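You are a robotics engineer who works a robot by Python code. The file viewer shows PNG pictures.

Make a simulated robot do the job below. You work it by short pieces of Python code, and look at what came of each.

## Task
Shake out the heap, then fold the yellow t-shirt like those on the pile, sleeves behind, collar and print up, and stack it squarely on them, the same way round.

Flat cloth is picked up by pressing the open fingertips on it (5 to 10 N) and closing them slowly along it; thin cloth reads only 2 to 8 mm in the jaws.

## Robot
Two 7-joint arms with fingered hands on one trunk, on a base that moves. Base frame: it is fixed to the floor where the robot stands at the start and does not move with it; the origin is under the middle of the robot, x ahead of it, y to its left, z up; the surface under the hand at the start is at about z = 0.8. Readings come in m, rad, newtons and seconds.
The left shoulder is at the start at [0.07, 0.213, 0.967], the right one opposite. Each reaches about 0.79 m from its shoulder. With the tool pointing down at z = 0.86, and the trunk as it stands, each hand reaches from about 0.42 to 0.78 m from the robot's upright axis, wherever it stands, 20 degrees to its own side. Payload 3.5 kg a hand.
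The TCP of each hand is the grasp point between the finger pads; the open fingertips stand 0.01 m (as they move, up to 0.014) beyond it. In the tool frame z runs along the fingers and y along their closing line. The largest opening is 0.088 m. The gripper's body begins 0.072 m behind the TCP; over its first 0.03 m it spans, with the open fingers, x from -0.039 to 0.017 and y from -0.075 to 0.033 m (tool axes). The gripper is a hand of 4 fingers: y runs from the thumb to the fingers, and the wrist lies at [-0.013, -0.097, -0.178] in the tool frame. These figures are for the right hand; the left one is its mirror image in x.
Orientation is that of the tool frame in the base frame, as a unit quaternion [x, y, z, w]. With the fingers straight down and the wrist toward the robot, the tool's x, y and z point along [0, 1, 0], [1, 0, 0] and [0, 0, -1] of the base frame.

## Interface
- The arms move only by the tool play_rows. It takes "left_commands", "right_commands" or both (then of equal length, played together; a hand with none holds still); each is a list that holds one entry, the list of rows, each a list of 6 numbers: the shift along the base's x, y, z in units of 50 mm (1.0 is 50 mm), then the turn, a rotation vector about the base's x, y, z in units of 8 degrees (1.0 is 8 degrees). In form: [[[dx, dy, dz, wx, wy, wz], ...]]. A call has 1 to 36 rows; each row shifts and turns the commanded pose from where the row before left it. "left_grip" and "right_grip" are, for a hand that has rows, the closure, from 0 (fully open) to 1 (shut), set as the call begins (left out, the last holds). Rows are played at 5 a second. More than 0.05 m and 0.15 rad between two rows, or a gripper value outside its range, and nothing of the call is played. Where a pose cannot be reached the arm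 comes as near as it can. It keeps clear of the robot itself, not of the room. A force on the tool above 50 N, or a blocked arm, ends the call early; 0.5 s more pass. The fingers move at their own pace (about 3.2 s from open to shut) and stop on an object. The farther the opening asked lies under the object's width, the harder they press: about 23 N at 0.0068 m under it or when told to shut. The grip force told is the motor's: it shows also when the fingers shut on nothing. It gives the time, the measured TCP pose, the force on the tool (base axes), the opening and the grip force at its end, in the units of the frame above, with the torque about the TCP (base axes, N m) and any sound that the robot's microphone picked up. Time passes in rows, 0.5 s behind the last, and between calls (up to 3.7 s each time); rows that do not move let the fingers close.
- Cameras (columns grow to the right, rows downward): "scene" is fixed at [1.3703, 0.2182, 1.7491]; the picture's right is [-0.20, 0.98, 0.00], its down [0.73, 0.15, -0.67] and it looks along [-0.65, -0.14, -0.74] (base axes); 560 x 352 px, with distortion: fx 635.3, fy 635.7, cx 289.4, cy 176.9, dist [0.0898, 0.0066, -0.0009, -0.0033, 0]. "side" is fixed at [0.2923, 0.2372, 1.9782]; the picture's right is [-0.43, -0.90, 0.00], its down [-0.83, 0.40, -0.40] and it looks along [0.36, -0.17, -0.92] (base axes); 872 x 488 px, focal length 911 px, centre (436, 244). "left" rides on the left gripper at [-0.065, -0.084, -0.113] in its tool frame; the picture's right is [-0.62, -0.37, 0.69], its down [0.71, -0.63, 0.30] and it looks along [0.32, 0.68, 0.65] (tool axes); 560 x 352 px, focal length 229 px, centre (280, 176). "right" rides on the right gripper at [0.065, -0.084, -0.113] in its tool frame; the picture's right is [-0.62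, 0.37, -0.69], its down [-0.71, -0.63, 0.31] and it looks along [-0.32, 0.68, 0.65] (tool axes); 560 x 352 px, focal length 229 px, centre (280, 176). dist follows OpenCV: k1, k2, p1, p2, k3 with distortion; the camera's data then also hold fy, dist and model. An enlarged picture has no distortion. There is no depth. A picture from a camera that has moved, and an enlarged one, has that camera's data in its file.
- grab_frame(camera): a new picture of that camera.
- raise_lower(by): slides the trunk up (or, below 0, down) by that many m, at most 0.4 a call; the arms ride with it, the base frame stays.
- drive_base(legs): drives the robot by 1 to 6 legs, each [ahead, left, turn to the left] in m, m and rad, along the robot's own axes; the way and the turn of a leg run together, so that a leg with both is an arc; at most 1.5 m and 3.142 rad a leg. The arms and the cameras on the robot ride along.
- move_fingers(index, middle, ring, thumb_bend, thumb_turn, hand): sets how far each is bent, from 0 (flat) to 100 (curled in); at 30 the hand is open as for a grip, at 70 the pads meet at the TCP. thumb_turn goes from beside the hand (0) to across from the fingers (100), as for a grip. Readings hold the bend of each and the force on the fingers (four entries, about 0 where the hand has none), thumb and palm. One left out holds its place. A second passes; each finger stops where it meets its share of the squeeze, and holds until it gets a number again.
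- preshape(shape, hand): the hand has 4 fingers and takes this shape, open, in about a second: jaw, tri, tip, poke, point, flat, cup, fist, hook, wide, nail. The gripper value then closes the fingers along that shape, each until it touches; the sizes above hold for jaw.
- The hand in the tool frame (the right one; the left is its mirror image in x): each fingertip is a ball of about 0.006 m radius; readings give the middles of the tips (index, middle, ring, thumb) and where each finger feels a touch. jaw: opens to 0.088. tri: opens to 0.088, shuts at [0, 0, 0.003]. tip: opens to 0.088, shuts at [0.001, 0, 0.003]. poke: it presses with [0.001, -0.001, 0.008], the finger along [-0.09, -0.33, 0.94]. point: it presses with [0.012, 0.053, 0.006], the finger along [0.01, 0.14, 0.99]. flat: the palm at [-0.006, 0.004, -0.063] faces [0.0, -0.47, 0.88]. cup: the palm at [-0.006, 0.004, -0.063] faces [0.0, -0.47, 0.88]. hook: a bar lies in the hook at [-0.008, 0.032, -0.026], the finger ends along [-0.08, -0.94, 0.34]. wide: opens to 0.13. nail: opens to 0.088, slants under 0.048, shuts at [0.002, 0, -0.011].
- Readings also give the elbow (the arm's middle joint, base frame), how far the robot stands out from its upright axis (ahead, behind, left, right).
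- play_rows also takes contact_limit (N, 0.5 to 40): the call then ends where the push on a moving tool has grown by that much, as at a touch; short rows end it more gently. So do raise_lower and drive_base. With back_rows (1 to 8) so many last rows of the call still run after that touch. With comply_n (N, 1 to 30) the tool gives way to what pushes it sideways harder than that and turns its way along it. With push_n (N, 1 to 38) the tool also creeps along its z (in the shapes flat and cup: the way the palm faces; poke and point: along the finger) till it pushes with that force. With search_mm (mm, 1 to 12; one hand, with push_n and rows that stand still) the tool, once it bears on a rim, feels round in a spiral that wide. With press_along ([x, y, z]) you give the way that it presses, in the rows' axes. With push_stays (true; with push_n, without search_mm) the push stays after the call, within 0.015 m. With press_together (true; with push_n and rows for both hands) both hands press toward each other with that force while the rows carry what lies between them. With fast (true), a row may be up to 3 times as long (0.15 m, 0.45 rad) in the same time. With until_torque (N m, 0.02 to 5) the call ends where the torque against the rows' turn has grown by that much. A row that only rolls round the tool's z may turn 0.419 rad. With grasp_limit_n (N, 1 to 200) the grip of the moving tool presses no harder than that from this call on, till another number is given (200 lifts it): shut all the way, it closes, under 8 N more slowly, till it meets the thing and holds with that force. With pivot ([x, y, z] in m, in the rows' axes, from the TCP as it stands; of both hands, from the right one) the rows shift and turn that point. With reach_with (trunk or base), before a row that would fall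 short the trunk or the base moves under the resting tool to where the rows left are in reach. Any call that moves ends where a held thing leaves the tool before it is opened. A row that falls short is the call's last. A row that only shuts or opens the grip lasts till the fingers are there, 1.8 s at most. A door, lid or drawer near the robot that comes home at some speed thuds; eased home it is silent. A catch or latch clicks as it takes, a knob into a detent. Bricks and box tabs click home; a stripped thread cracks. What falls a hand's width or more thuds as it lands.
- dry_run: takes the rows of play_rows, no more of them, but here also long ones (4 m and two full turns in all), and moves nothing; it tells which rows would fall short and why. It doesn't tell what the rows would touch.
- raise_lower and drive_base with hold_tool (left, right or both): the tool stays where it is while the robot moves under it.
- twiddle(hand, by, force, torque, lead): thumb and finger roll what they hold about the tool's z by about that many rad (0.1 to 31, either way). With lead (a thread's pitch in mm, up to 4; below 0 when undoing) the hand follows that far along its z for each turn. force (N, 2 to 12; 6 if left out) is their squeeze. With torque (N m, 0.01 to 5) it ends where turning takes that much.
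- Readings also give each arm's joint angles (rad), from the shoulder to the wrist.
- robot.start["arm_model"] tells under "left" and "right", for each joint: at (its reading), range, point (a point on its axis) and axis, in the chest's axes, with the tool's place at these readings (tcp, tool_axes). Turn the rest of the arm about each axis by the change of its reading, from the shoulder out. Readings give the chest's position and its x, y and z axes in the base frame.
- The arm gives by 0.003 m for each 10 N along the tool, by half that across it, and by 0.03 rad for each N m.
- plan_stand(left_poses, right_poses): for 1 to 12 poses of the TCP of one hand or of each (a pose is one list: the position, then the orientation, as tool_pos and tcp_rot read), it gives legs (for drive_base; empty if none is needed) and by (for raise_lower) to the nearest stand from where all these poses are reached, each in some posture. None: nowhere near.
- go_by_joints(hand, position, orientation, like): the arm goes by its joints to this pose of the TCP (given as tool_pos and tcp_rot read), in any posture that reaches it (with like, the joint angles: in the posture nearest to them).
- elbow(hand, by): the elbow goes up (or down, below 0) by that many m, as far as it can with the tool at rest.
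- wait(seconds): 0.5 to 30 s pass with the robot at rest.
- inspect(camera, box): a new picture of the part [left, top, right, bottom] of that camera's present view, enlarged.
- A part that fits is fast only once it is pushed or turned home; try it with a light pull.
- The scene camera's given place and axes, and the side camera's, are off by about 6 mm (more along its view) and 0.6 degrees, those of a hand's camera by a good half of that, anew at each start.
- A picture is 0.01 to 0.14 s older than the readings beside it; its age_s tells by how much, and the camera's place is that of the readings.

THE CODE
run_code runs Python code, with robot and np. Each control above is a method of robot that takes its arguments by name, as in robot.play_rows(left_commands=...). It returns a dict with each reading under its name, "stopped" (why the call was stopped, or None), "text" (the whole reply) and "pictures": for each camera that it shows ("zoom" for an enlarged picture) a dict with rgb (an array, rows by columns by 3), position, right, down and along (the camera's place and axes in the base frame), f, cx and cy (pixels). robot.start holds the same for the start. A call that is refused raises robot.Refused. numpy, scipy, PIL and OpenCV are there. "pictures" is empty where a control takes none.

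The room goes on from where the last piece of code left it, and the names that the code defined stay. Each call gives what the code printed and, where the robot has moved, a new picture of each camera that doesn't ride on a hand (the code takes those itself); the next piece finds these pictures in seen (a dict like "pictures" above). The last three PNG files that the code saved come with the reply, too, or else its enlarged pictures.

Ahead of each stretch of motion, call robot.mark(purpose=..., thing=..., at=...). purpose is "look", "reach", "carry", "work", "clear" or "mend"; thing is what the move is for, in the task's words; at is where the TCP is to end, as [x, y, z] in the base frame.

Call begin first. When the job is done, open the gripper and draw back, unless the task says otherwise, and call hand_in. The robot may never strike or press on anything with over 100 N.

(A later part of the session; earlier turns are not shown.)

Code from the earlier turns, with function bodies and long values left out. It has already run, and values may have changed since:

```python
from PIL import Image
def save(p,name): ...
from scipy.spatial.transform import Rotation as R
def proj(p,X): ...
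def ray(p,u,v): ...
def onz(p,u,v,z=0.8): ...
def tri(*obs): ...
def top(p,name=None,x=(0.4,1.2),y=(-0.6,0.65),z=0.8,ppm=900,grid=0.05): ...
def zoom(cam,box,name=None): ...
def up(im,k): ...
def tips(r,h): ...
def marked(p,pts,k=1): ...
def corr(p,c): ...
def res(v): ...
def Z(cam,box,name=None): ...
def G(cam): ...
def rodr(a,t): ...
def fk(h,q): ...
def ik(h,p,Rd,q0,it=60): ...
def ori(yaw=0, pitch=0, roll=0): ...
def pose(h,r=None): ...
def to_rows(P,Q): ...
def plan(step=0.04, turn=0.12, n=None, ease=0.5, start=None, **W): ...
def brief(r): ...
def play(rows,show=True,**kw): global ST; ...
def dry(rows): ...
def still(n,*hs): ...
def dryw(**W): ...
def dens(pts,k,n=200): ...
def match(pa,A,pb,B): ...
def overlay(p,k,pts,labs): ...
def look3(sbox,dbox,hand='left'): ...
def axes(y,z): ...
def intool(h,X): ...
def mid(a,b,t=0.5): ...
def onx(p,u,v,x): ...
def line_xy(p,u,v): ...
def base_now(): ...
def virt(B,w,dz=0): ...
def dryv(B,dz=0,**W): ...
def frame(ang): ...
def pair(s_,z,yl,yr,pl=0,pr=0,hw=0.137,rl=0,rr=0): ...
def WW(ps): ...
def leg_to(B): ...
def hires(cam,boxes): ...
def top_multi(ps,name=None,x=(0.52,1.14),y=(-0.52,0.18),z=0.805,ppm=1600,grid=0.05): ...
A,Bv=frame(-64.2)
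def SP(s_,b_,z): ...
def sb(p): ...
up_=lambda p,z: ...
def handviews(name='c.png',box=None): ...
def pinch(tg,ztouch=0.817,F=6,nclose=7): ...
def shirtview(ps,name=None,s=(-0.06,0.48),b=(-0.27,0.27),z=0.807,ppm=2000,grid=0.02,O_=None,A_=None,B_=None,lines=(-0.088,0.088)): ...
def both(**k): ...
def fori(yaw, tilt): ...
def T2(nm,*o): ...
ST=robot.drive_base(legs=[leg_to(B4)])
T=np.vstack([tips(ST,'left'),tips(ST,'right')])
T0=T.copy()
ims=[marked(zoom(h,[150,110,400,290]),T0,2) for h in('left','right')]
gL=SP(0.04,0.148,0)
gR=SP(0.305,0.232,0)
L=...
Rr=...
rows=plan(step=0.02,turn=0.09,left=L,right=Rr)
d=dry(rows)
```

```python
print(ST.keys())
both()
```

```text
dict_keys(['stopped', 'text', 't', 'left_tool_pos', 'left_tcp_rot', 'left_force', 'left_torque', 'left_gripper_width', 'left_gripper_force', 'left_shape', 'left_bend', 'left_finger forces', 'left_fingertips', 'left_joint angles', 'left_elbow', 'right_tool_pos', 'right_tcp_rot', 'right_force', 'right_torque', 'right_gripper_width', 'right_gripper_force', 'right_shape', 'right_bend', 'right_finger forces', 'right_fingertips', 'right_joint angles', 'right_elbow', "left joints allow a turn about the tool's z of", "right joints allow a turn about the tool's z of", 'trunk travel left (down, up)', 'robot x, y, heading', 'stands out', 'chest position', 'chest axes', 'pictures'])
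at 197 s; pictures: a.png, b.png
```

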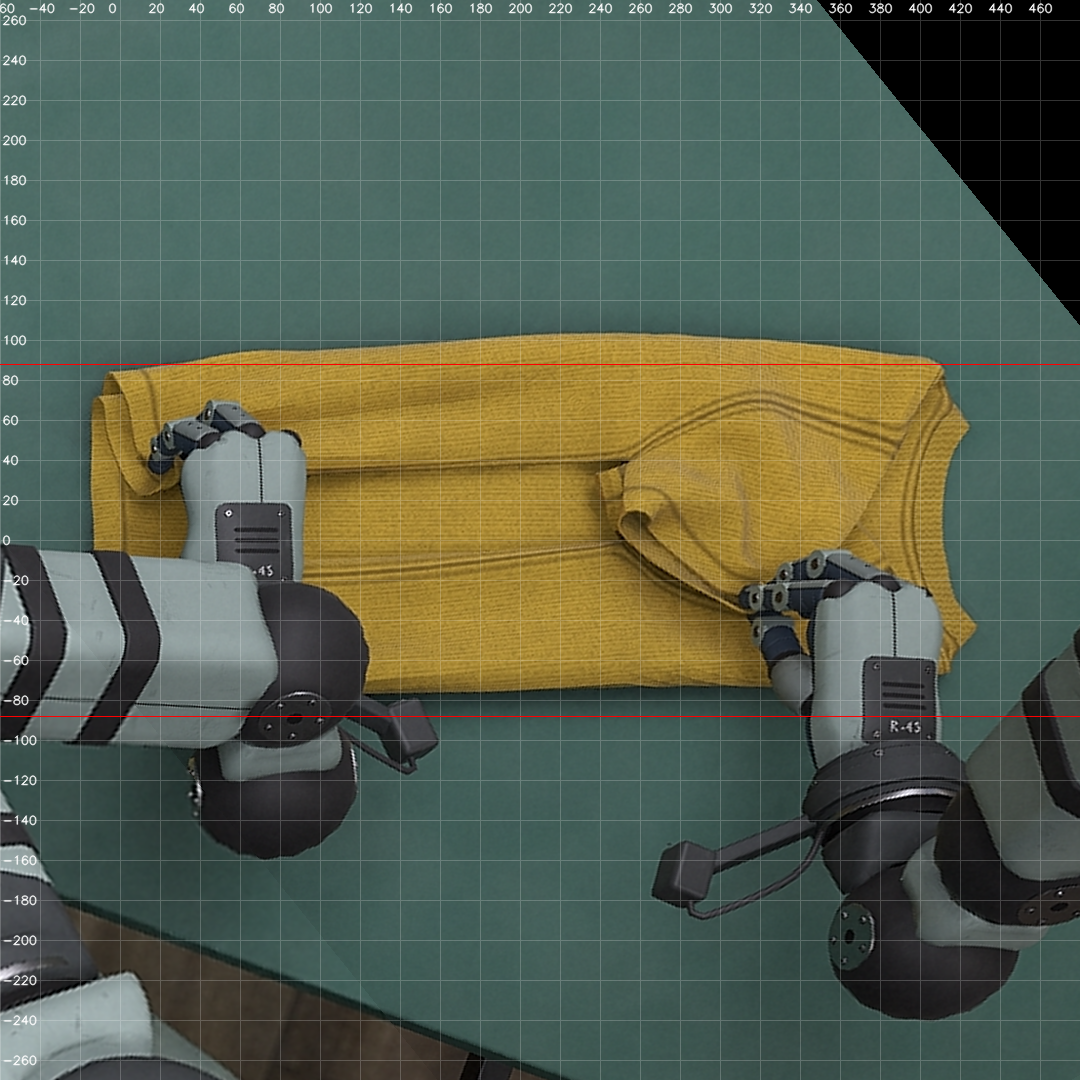

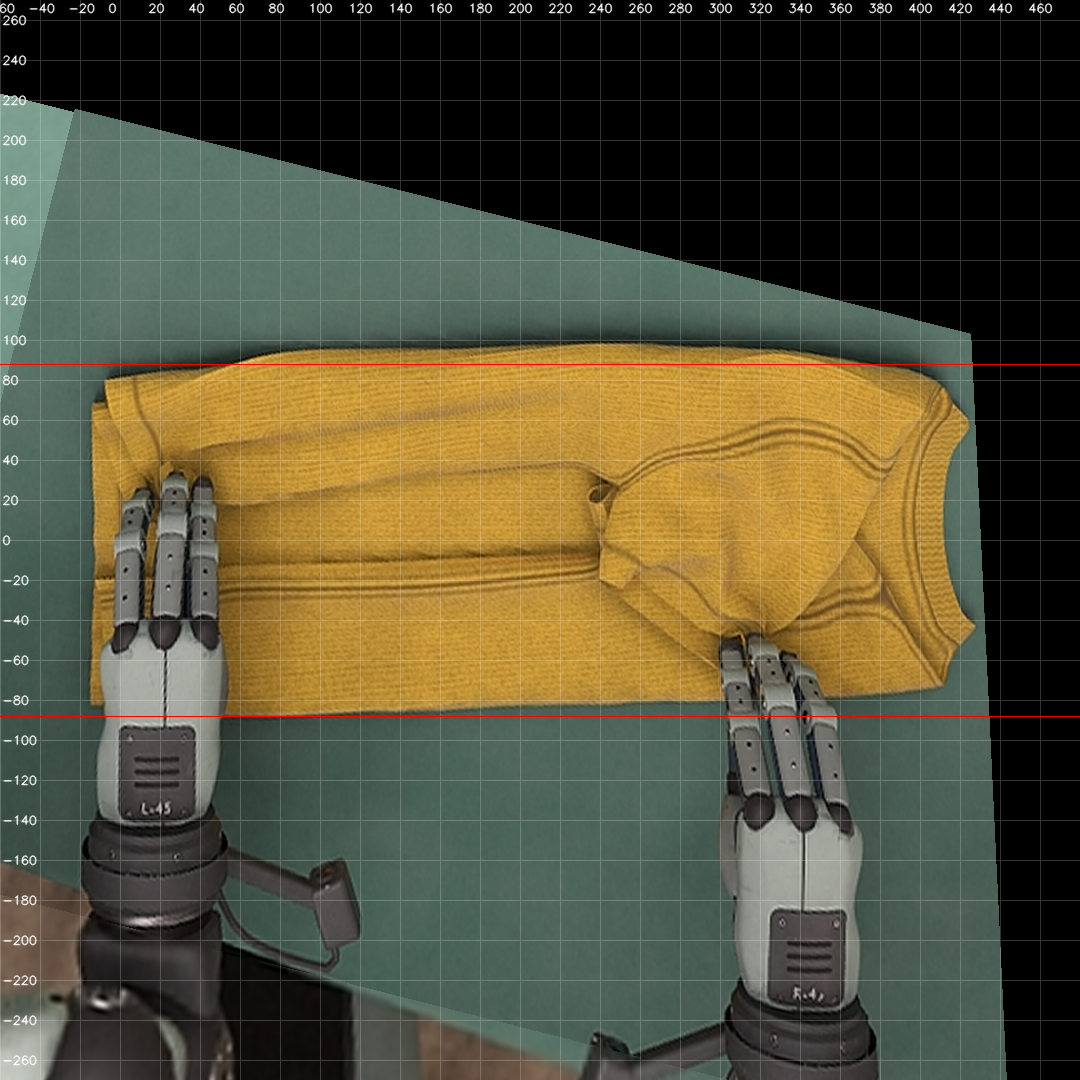

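```python
handviews('c.png')
p=G('side');Image.fromarray(up(p['rgb'],1)).save('a.png')
z=Z('side',[100,160,340,370],'b.png')
print(ST['text'])
```

```text
t: 196.8
left_tool_pos: [0.7664, -0.0149, 0.8263]
left_tcp_rot: [0.514, 0.818, 0.218, 0.136]
left_force: [0.2, 0.6, 0.9]
left_torque: [-0.07, 0.11, -0.07]
left_gripper_width: 0.0
left_gripper_force: 23.0
left_shape: jaw
left_bend: [71.0, 70.0, 72.0, 70.0, 100.0]
left_finger forces: [0.1, 0.0, 0.0, 0.1, 0.0, 0.0]
left_fingertips: [[-0.005, 0.0007, 0.0032], [0.0078, 0.0029, 0.004], [0.0232, -0.0018, -0.0003], [0.0018, -0.0054, 0.0038]]
left_joint angles: [0.993, 0.503, 1.489, 2.03, 1.161, 1.792, -0.272]
left_elbow: [0.5409, 0.1561, 1.025]
right_tool_pos: [0.8136, -0.2865, 0.8346]
right_tcp_rot: [0.541, 0.801, 0.222, 0.132]
right_force: [0.0, 0.1, 0.4]
right_torque: [-0.03, 0.04, 0.0]
right_gripper_width: 0.0
right_gripper_force: 23.5
right_shape: jaw
right_bend: [71.0, 70.0, 72.0, 70.0, 100.0]
right_finger forces: [0.0, 0.0, 0.1, 0.0, 0.0, 0.0]
right_fingertips: [[0.0048, 0.0002, 0.0032], [-0.0079, 0.0037, 0.0051], [-0.0233, -0.0015, -0.0002], [-0.0009, -0.0042, 0.003]]
right_joint angles: [1.772, -0.211, -0.124, 2.309, -0.225, 1.7, -0.002]
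right_elbow: [0.7539, -0.283, 1.2059]
left joints allow a turn about the tool's z of: [0.349, -0.524]
right joints allow a turn about the tool's z of: [1.047, -0.175]
trunk travel left (down, up): [-0.74, 0.1]
robot x, y, heading: [0.3628, -0.2489, 0.318]
stands out: [0.48, 0.26, 0.39, 0.28]
chest position: [0.3672, -0.2493, 1.1758]
chest axes: [[0.9483, 0.3175, -0.003], [-0.3175, 0.9483, -0.0002], [0.0028, 0.0012, 1.0]]
at 197 s; pictures: c.png, a.png, b.png
```

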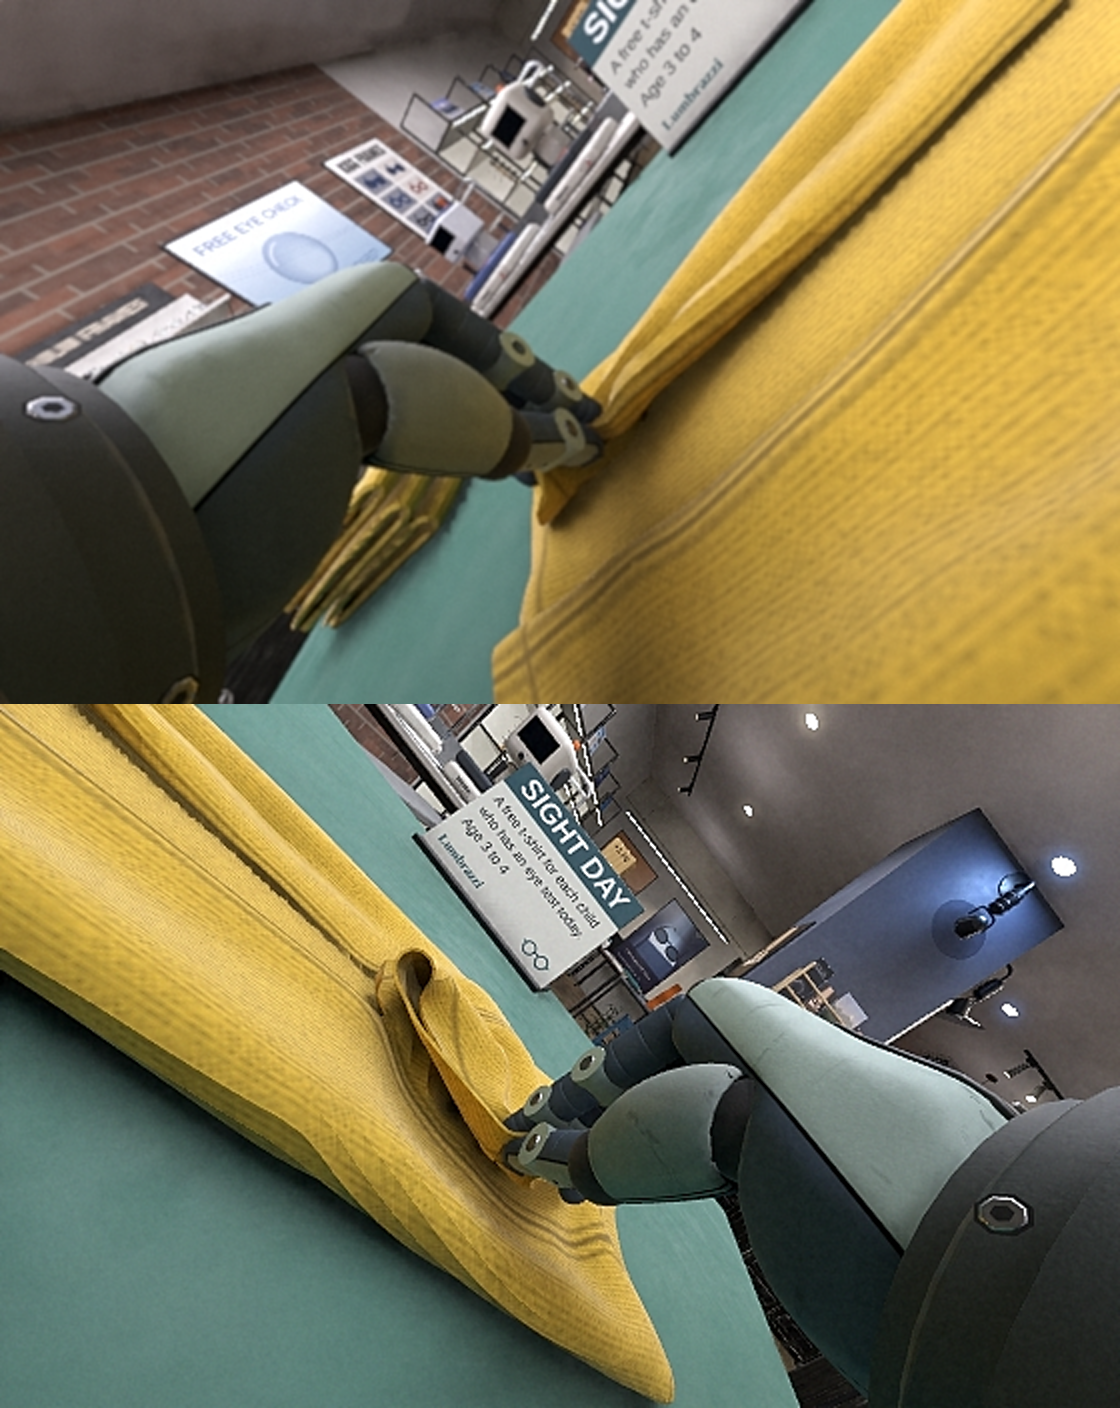

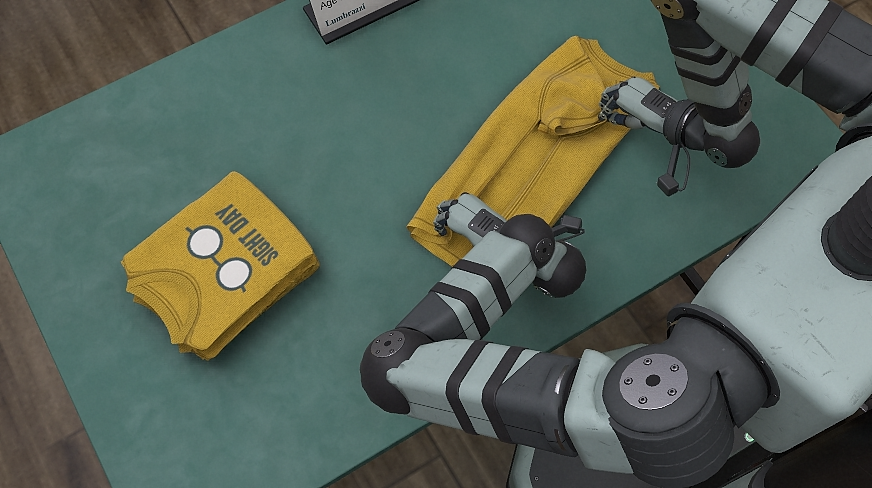

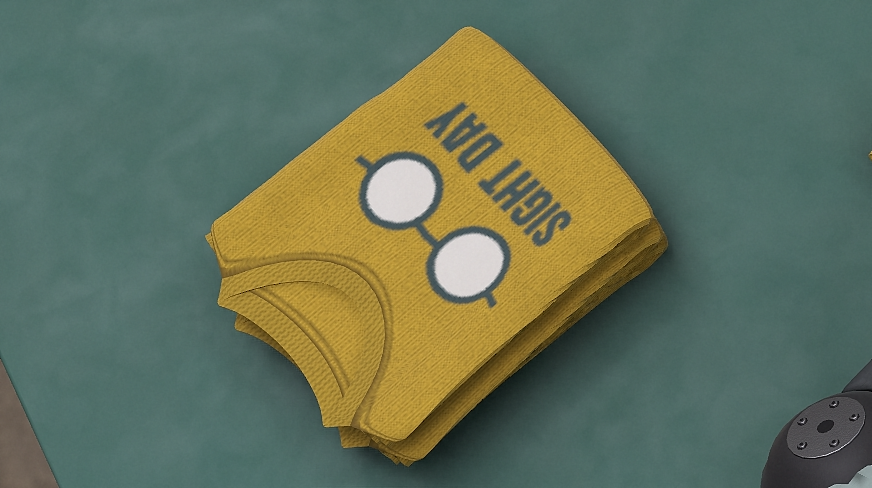

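```python
import json
am=robot.start['arm_model']
for h in('left','right'):
    print(h,am[h].keys() if isinstance(am[h],dict) else type(am[h]))
print(json.dumps(am['left'])[:1500])
B=[0.33,-0.22,24]
r=dryv(B,left=[(SP(0.0,0.06,0.90),ori(-20)),(SP(0.0,0.06,0.82),ori(-64)),(SP(0.2,0.06,1.0),ori(-64)),(SP(0.3,0.06,0.95),ori(-64,-10)),(SP(0.40,0.06,0.84),ori(-64,-25))])
r=dryv(B,right=[(SP(0.2,-0.05,0.90),ori(70)),(SP(0.0,-0.05,0.82),ori(116)),(SP(0.2,-0.05,1.0),ori(116)),(SP(0.3,-0.05,0.95),ori(116,10)),(SP(0.40,-0.05,0.84),ori(116,25))])
print(r.keys())
```

```text
left dict_keys(['at', 'range', 'point', 'axis', 'slides', 'tcp', 'tool_axes'])
right dict_keys(['at', 'range', 'point', 'axis', 'slides', 'tcp', 'tool_axes'])
{"at": [2.77246, 0.56584, 1.18246, 2.00626, 1.30044, -0.39113, -0.16546], "range": [[-1.15192, 2.96706], [-0.40143, 2.56563], [-2.56563, 2.56563], [0.03491, 2.51327], [-1.46608, 1.46608], [-2.00713, 2.00713], [-3.00197, 3.00197]], "point": [[0.0675, 0.1454, 0.0003], [0.0675, 0.2129, 0.0003], [0.0943, 0.2604, 0.0701], [0.1722, 0.3485, 0.2424], [0.265, 0.146, 0.2591], [0.327, 0.1502, 0.2221], [0.3601, 0.1499, 0.1782]], "axis": [[0.0, -1.0, 0.0], [-0.9336, 0.0, 0.3584], [-0.3025, -0.5361, -0.7881], [0.7914, 0.3196, -0.5212], [0.4984, 0.1564, 0.8527], [0.1299, -0.986, 0.105], [-0.6024, 0.0056, 0.7981]], "slides": [false, false, false, false, false, false, false], "tcp": [0.424, 0.1364, 0.0445], "tool_axes": [[0.0016, 1.0, -0.0058], [1.0, -0.0016, 0.0008], [0.0008, -0.0058, -1.0]]}
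DRYV [0.33, -0.22, 24] left hand would fall short: row 4, 5 (row 4: the arm would meet the robot's body; short by 0.062 m and 0.087 rad; no clear posture reaches the last pose from here; it does with the base 0.0 m ahead and -0.3 to the left; with reach_with the robot looks for a place from which the rows are in reach)
DRYV [0.33, -0.22, 24] right hand would fall short: row 1, 2, 3, 4, 5 (row 1: joint 2, 5 at its end (1 is at the shoulder); short by 0.04 m and 0.506 rad; another posture of the arm reaches the last pose; with reach_with the robot looks for a place from which the rows are in reach)
dict_keys(['stopped', 'text', 'right hand would fall short', 'right fingertips at the last pose, as now bent (base frame)', 'pictures'])
at 197 s; pictures: scene, side
```

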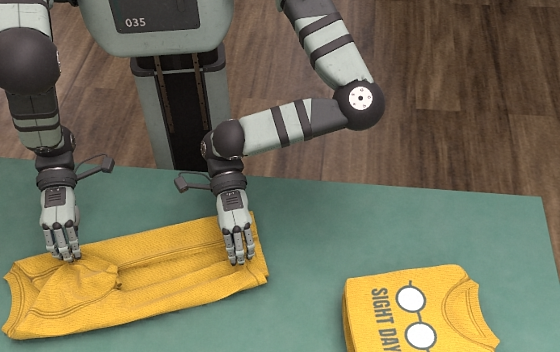

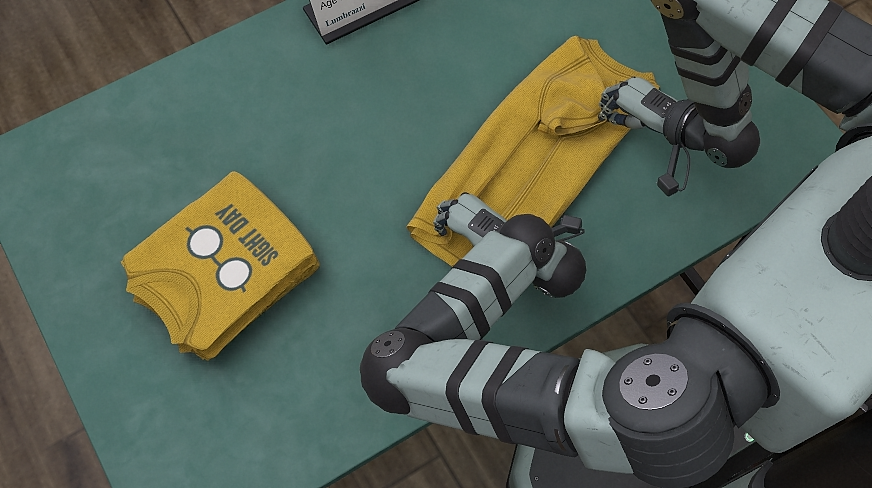

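```python
def rel(x,y,z,yaw,pitch=0,roll=0):
    b=base_now();Rm=R.from_euler('z',b[2],degrees=True)
    return (Rm.apply([x,y,0])+[b[0],b[1],z],ori(yaw+b[2],pitch,roll))
def feas(h,w):
    P=[pose(h)[0]]+[a for a,b in w];Q=[pose(h)[1]]+[b for a,b in w]
    r=robot.dry_run(**{h+'_commands':[to_rows(P,Q)]})
    t=r['text']
    k=h+' hand would fall short'
    if k not in r or 'row' not in str(r[k]): return 'O'
    s=str(r[k])
    if 'another posture' in s: return 'p'
    if 'trunk' in s: return 't'
    return '.'
import time
t0=time.time()
for yaw,pit,z in[(-90,0,0.82),(-90,-30,0.84),(-70,0,0.82),(-90,0,1.03),(-90,30,0.84)]:
    print('left yaw',yaw,'pitch',pit,'z',z,' lat: -0.25..0.25')
    for x in(0.38,0.45,0.52,0.59):
        print(x,' '.join(feas('left',[rel(x,y,z,yaw,pit)]) for y in np.arange(-0.25,0.26,0.05)))
print(time.time()-t0)
```

```text
left yaw -90 pitch 0 z 0.82  lat: -0.25..0.25
0.38 O O O O O O O O O p p
0.45 t O O O O O O O O O O
0.52 . t O O O O O O O O O
0.59 . t . t O O O O O O O
left yaw -90 pitch -30 z 0.84  lat: -0.25..0.25
0.38 . . . O O O O O O O O
0.45 . . . O O O O O O O O
0.52 . . . . O O O O O O O
0.59 . . . . . O O O O O O
left yaw -70 pitch 0 z 0.82  lat: -0.25..0.25
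0.38 . O O O O O O O O O p
0.45 O O O O O O O O O O O
0.52 . O O O O O O O O O O
0.59 t . t O O O O O O O O
left yaw -90 pitch 0 z 1.03  lat: -0.25..0.25
0.38 t t t O O O O O O O p
0.45 t O O O O O O O O O O
0.52 . O O O O O O O O O O
0.59 . . . O O O O O O O O
left yaw -90 pitch 30 z 0.84  lat: -0.25..0.25
0.38 O O p p p p p p p p p
0.45 O O O O p p p p p p p
0.52 t O O O O O O p p p p
0.59 t t t t O O O O O t t
35.392730951309204
at 197 s; pictures: scene, side
```

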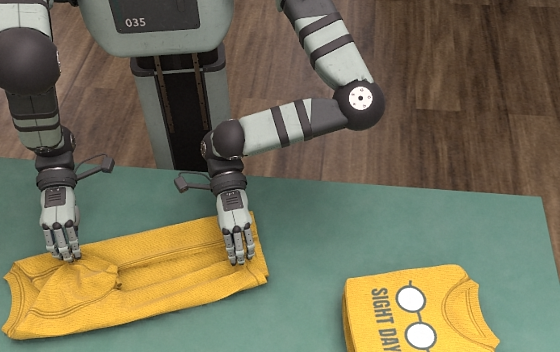

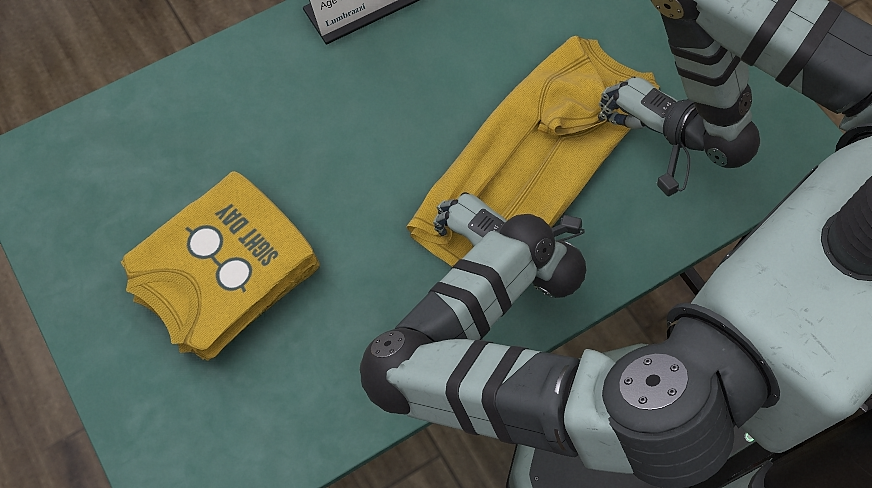

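```python
z1=Z('side',[110,270,290,371],'a.png')
z2=Z('scene',[400,255,520,330],'b.png')
cP=np.radians(108.7);CA=np.array([np.cos(cP),np.sin(cP),0]);CB=np.array([np.sin(cP),-np.cos(cP),0]);PO=np.array([0.8665,0.209,0])
shirtview([Z('side',[100,160,340,370])],'c.png',s=(-0.05,0.27),b=(-0.14,0.14),z=0.857,ppm=3000,O_=PO,A_=-CA*-1,B_=CB)
```

```text
at 197 s; pictures: a.png, b.png, c.png
```

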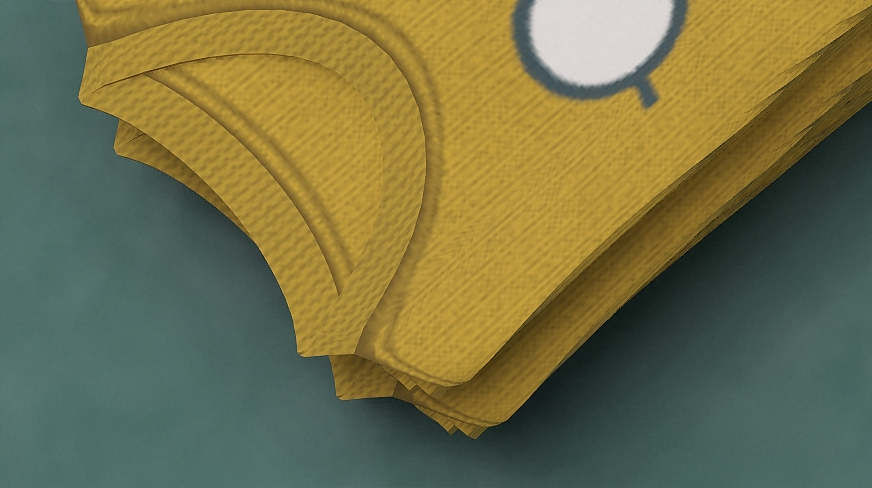

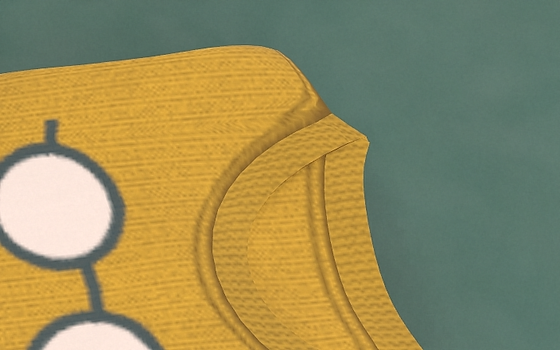

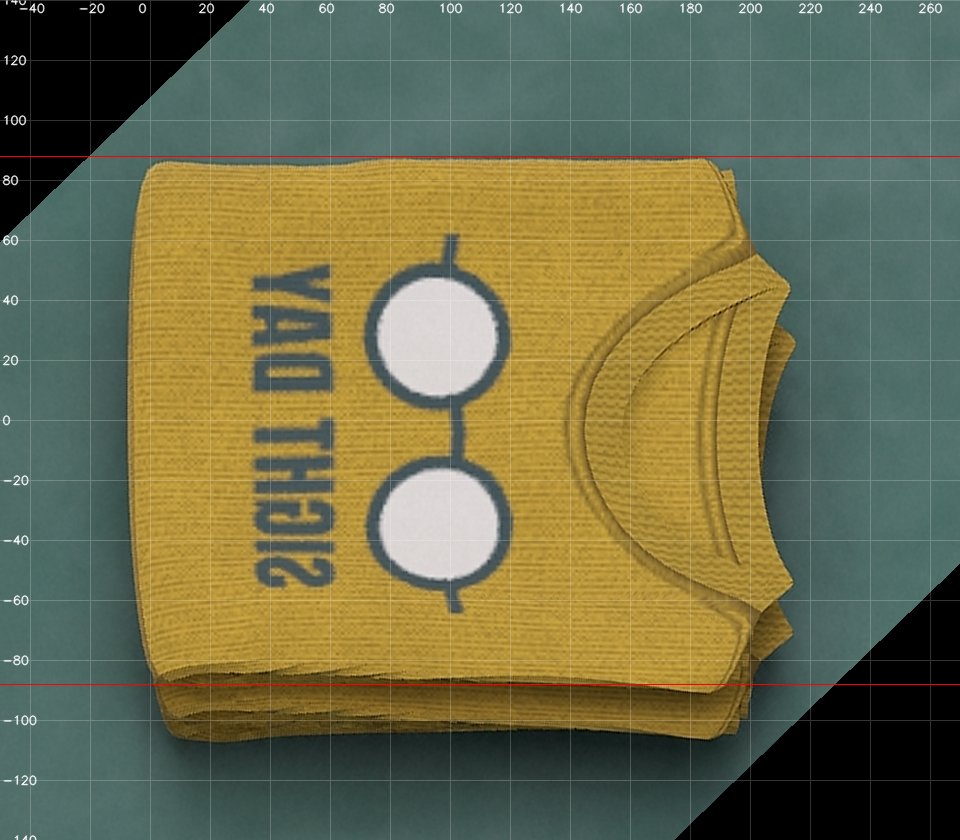

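```python
def torel(B,p,yaw,pit):
    v=R.from_euler('z',-B[2],degrees=True).apply(np.array(p)-[B[0],B[1],0]);return (v[0],v[1],v[2],yaw-B[2],pit)
def test(h,seq,dz=0,mirror=True):
    # seq: list of (base,p,yaw,pitch); the right hand is tried as a mirrored left one
    w=[]
    for B,p,y,pi in seq:
        x_,y_,z_,yw,pt=torel(B,p,y,pi)
        if h=='right' and mirror: y_,yw=-y_,-yw
        w.append(rel(x_,y_,z_-dz,yw,pt))
    hh='left' if mirror else h
    P=[pose(hh)[0]]+[a for a,b in w];Q=[pose(hh)[1]]+[b for a,b in w]
    r=robot.dry_run(**{hh+'_commands':[to_rows(P,Q)]})
    return str(r.get(hh+' hand would fall short'))[:110]
def foldseq(B0,B1,b,yaw,tilt):
    return [(B0,SP(0.0,b,0.88),yaw,0),(B0,SP(0.0,b,0.815),yaw,0),(B0,SP(0.08,b,0.95),yaw,0),(B0,SP(0.2,b,1.0),yaw,0),(B1,SP(0.2,b,1.0),yaw,0),(B1,SP(0.32,b,0.95),yaw,tilt/2),(B1,SP(0.39,b,0.84),yaw,tilt)]
Bn=base_now();print(Bn)
for B0,B1 in[(Bn,[Bn[0],Bn[1],2]),(Bn,[0.39,-0.27,4]),([0.37,-0.25,10],[0.37,-0.25,10]),([0.39,-0.25,9],[0.39,-0.25,9])]:
  for tilt in(0,20):
    print(np.round(B0,2),np.round(B1,2),'tilt',tilt)
    print('  L far ',test('left',foldseq(B0,B1,0.065,-64,-tilt)))
    print('  R near',test('right',foldseq(B0,B1,-0.06,116,tilt)))
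    print('  L near',test('left',foldseq(B0,B1,-0.06,-64,-tilt)))
    print('  R far ',test('right',foldseq(B0,B1,0.065,116,tilt)))
```

```text
[ 0.3672 -0.2493 18.511 ]
[ 0.37 -0.25 18.51] [ 0.37 -0.25  2.  ] tilt 0
  L far  None
  R near None
  L near None
  R far  None
[ 0.37 -0.25 18.51] [ 0.37 -0.25  2.  ] tilt 20
  L far  row 7 (row 7: joint 2 at its end (1 is at the shoulder); short by 0.008 m and 0.017 rad; the last pose is in r
  R near None
  L near row 7 (row 7: the arm would meet the robot's body; short by 0.007 m and 0.017 rad; another posture of the arm 
  R far  row 7 (row 7: the arm is stretched; short by 0.037 m and 0.052 rad; the last pose is in reach with the trunk m
[ 0.37 -0.25 18.51] [ 0.39 -0.27  4.  ] tilt 0
  L far  None
  R near None
  L near None
  R far  None
[ 0.37 -0.25 18.51] [ 0.39 -0.27  4.  ] tilt 20
  L far  None
  R near None
  L near None
  R far  None
[ 0.37 -0.25 10.  ] [ 0.37 -0.25 10.  ] tilt 0
  L far  None
  R near None
  L near row 1, 2, 3, 4, 5, 6, 7 (row 1: joint 2, 5 at its end (1 is at the shoulder); short by 0.087 m and 0.855 rad; 
  R far  None
[ 0.37 -0.25 10.  ] [ 0.37 -0.25 10.  ] tilt 20
  L far  row 7 (row 7: the arm would meet the robot's body; short by 0.083 m and 0.105 rad; no clear posture reaches th
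  R near None
  L near row 1, 2, 3, 4, 5, 6, 7 (row 1: joint 2, 5 at its end (1 is at the shoulder); short by 0.087 m and 0.855 rad; 
  R far  None
[ 0.39 -0.25  9.  ] [ 0.39 -0.25  9.  ] tilt 0
  L far  None
  R near row 1, 2, 3 (row 1: the arm would meet the other arm; short by 0.029 m and 0.175 rad; another posture of the a
  L near row 1, 2, 3, 4, 5, 6, 7 (row 1: joint 2, 5 at its end (1 is at the shoulder); short by 0.083 m and 0.698 rad; 
  R far  None
[ 0.39 -0.25  9.  ] [ 0.39 -0.25  9.  ] tilt 20
  L far  row 7 (row 7: the arm would meet the robot's body; short by 0.062 m and 0.07 rad; no clear posture reaches the
  R near row 1, 2, 3 (row 1: the arm would meet the other arm; short by 0.029 m and 0.175 rad; another posture of the a
  L near row 1, 2, 3, 4, 5, 6, 7 (row 1: joint 2, 5 at its end (1 is at the shoulder); short by 0.083 m and 0.698 rad; 
  R far  None
at 197 s; pictures: scene, side
```

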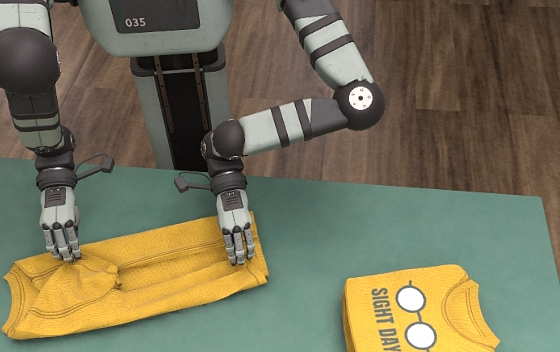

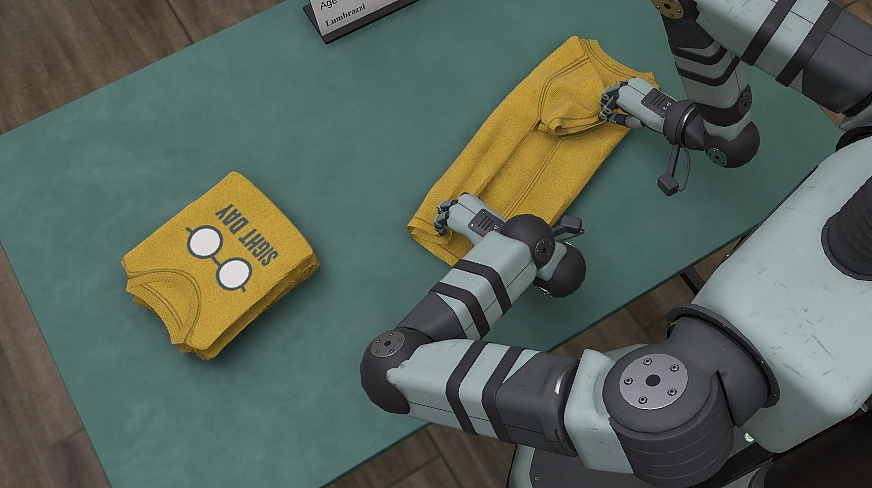

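```python
pl,ql=pose('left');pr,qr=pose('right')
robot.mark(purpose='clear',thing='yellow t-shirt',at=list(up_(pl,0.90)))
play(still(4,'left','right'),left_grip=0.66,right_grip=0.66,show=False)
rows=plan(step=0.02,left=[(pl-0.012*Bv+[0,0,0.025],ql),(SP(0.03,0.02,0.90),ori(10,15))],right=[(pr-0.012*Bv+[0,0,0.025],qr),(SP(0.31,-0.06,0.91),ori(32,15))])
play(rows)
both()
handviews()
```

```text
t 202.1 stopped=None base=[0.3628, -0.2489, 0.318] chest z=1.176
 left p=[0.7478, -0.0186, 0.8816] yaw,pitch,roll=[16. 21.  0.] F=[0.0, 0.4, 0.5] w=0.03 gf=0.0 ff=[0.0, 0.1, 0.0, 0.0, 0.0, 0.2] q=[ 1.25  0.78  1.26  2.34  0.08  1.5  -1.29]
 right p=[0.7992, -0.2966, 0.8863] yaw,pitch,roll=[28. 22.  1.] F=[0.2, 0.0, 0.2] w=0.0312 gf=0.0 ff=[0.1, 0.0, 0.0, 0.0, 0.0, 0.0] q=[ 2.02 -0.37 -0.06  2.52  0.36  1.53  0.62]
  right hand out of reach, approached as far as the arm can: row 4 (row 4: joint 2, 4 at its end (1 is at the shoulder); short by 0.005 m and 0.035 rad) | left joints allow a turn about the tool's z of: [0.175, -0.698] | right joints allow a turn about the tool's z of: [0.0, 0.0]
at 202 s; pictures: scene, side, a.png, b.png, c.png
```

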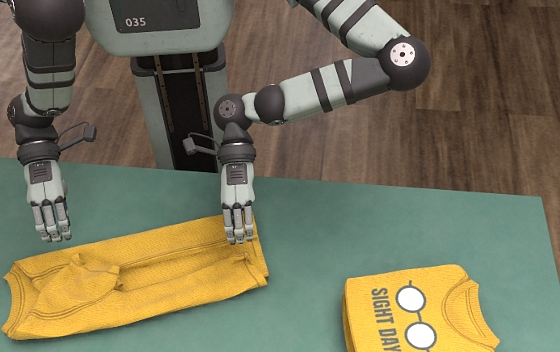

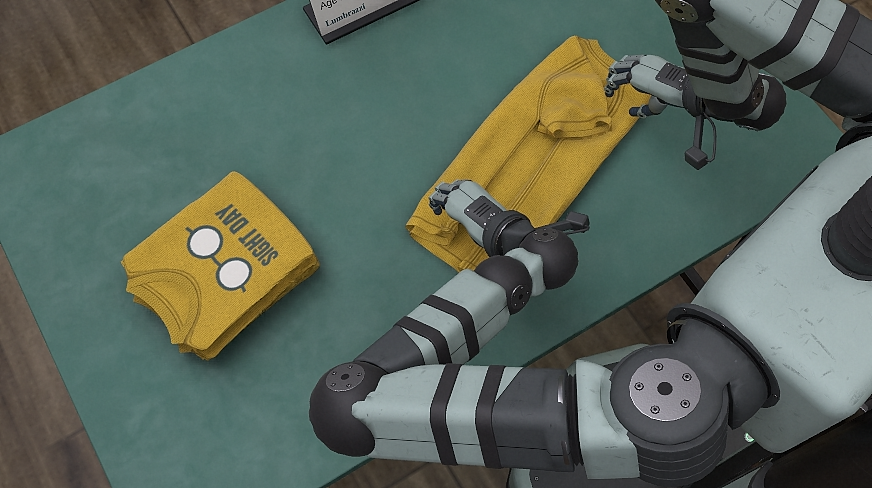

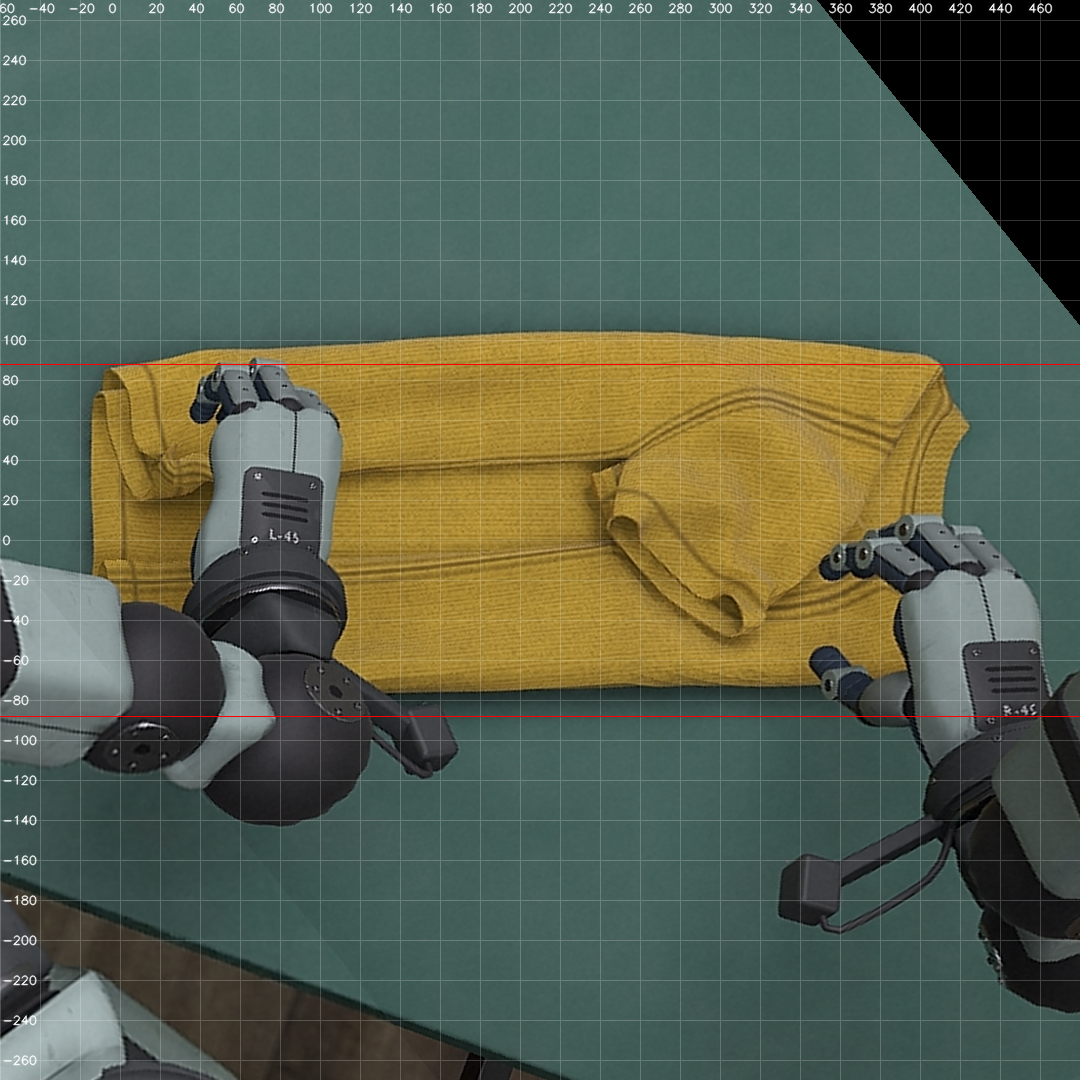

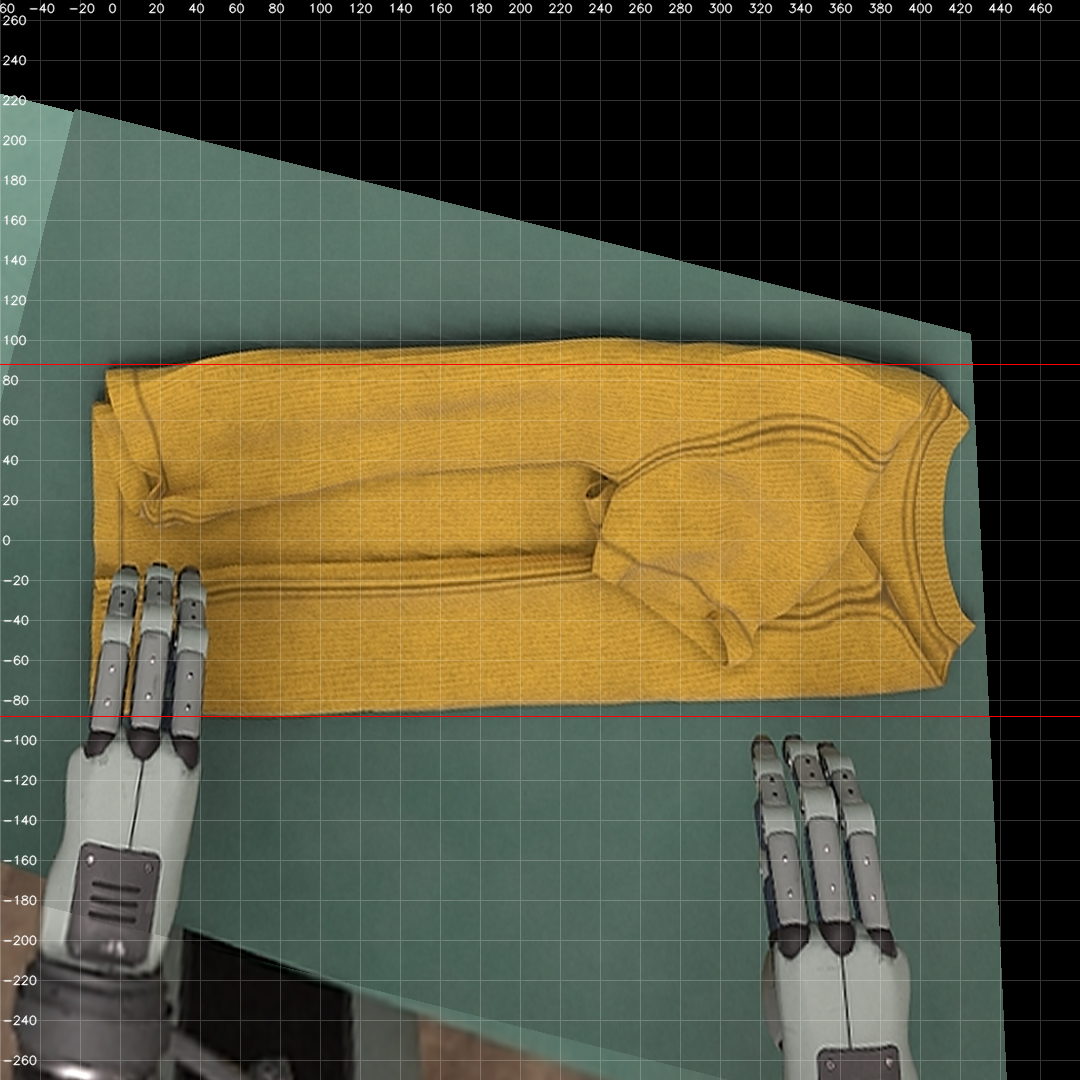

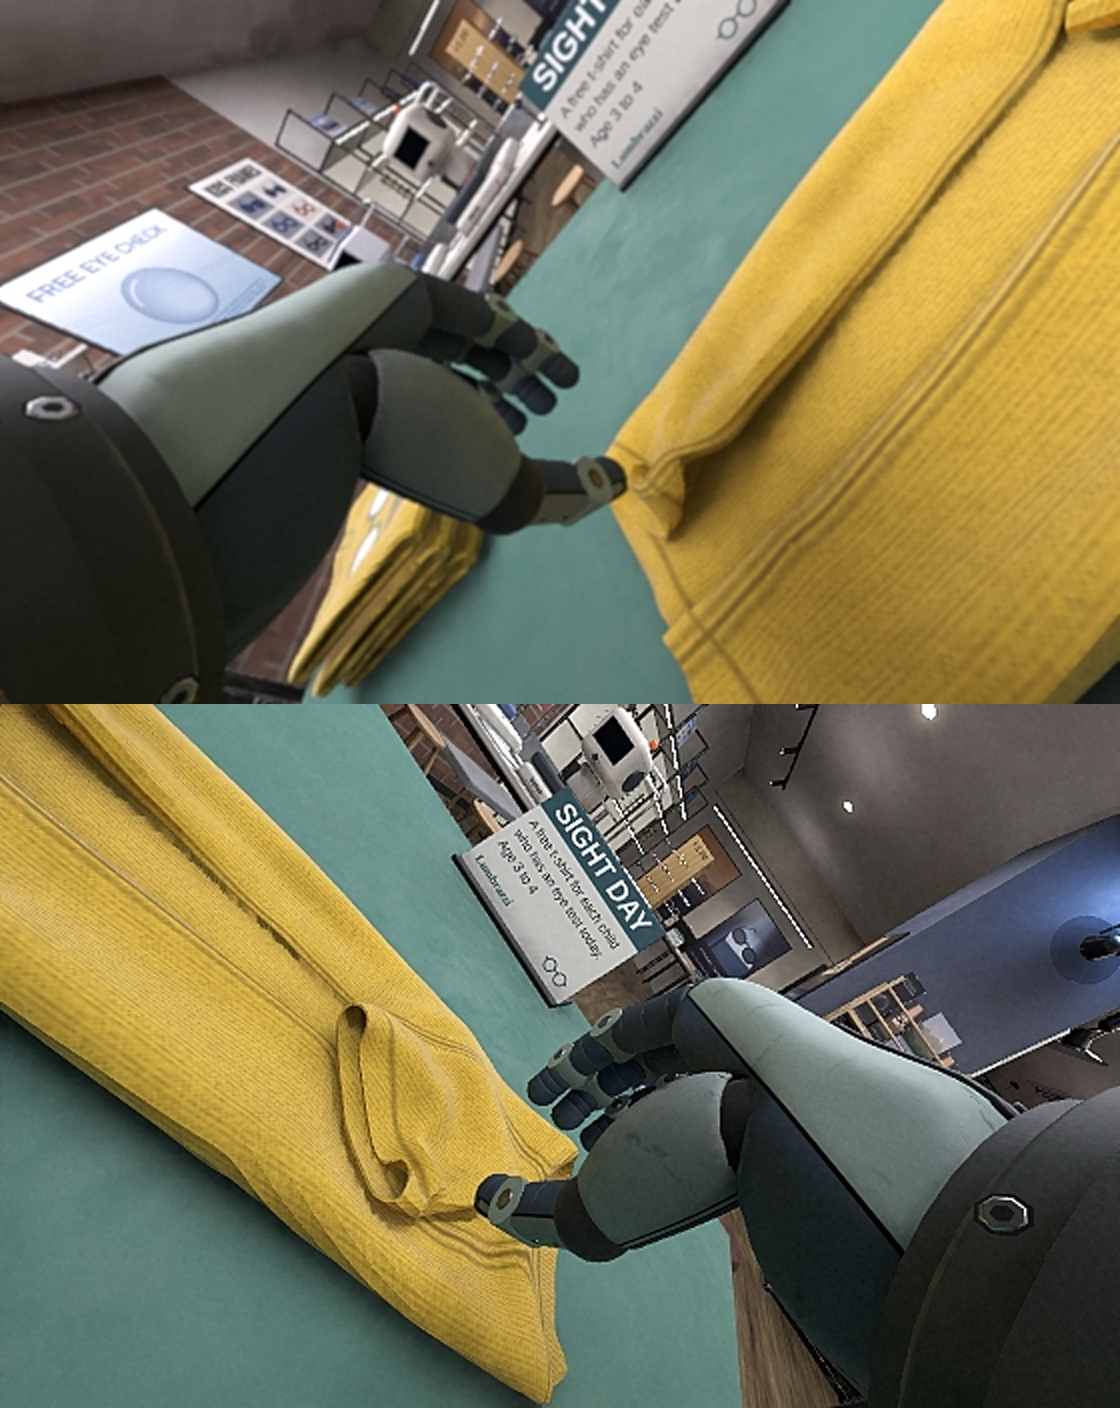

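```python
gL=SP(0.003,0.056,0.86);gR=SP(0.003,-0.060,0.86)
r=dryw(left=[(SP(0.01,0.05,0.90),ori(-25,8)),(gL,ori(-64))])
for via in [[(SP(0.28,0.0,0.92),ori(45,5)),(SP(0.18,-0.02,0.92),ori(85))],[(SP(0.33,-0.02,0.90),ori(50,0)),(SP(0.25,-0.03,0.90),ori(100))],[(SP(0.2,-0.0,0.90),ori(40,0)),(SP(0.1,-0.03,0.90),ori(80))]]:
    rows=plan(right=via+[(gR,ori(116))],left=[(SP(0.01,0.05,0.90),ori(-15,12)),(SP(0.005,0.055,0.89),ori(-45,4)),(gL,ori(-64))])
    r=robot.dry_run(**{h+'_commands':[v] for h,v in rows.items()});print(len(rows['left']),r.get('right hand would fall short'),'|',r.get('left hand would fall short'))
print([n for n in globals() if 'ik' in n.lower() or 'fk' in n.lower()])
print(am['right']['range'],am['right']['at'])
```

```text
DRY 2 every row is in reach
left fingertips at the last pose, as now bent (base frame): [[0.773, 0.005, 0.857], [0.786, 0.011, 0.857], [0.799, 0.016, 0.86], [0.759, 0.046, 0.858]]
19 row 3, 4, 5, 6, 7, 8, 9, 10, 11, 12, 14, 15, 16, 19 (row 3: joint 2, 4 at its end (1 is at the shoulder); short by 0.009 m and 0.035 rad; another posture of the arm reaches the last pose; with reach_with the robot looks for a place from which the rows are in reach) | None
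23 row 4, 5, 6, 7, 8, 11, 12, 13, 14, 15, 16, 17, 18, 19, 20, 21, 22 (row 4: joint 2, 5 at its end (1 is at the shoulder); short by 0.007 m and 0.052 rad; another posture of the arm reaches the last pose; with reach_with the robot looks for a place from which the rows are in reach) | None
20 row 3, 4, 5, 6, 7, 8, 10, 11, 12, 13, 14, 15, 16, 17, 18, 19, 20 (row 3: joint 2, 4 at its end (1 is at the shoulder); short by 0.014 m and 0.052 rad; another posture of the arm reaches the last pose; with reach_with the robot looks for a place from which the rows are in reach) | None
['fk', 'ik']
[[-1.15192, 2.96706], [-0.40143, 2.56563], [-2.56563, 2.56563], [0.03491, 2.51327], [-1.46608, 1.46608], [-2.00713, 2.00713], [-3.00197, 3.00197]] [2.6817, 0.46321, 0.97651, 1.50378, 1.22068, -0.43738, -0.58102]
at 202 s; pictures: scene, side
```

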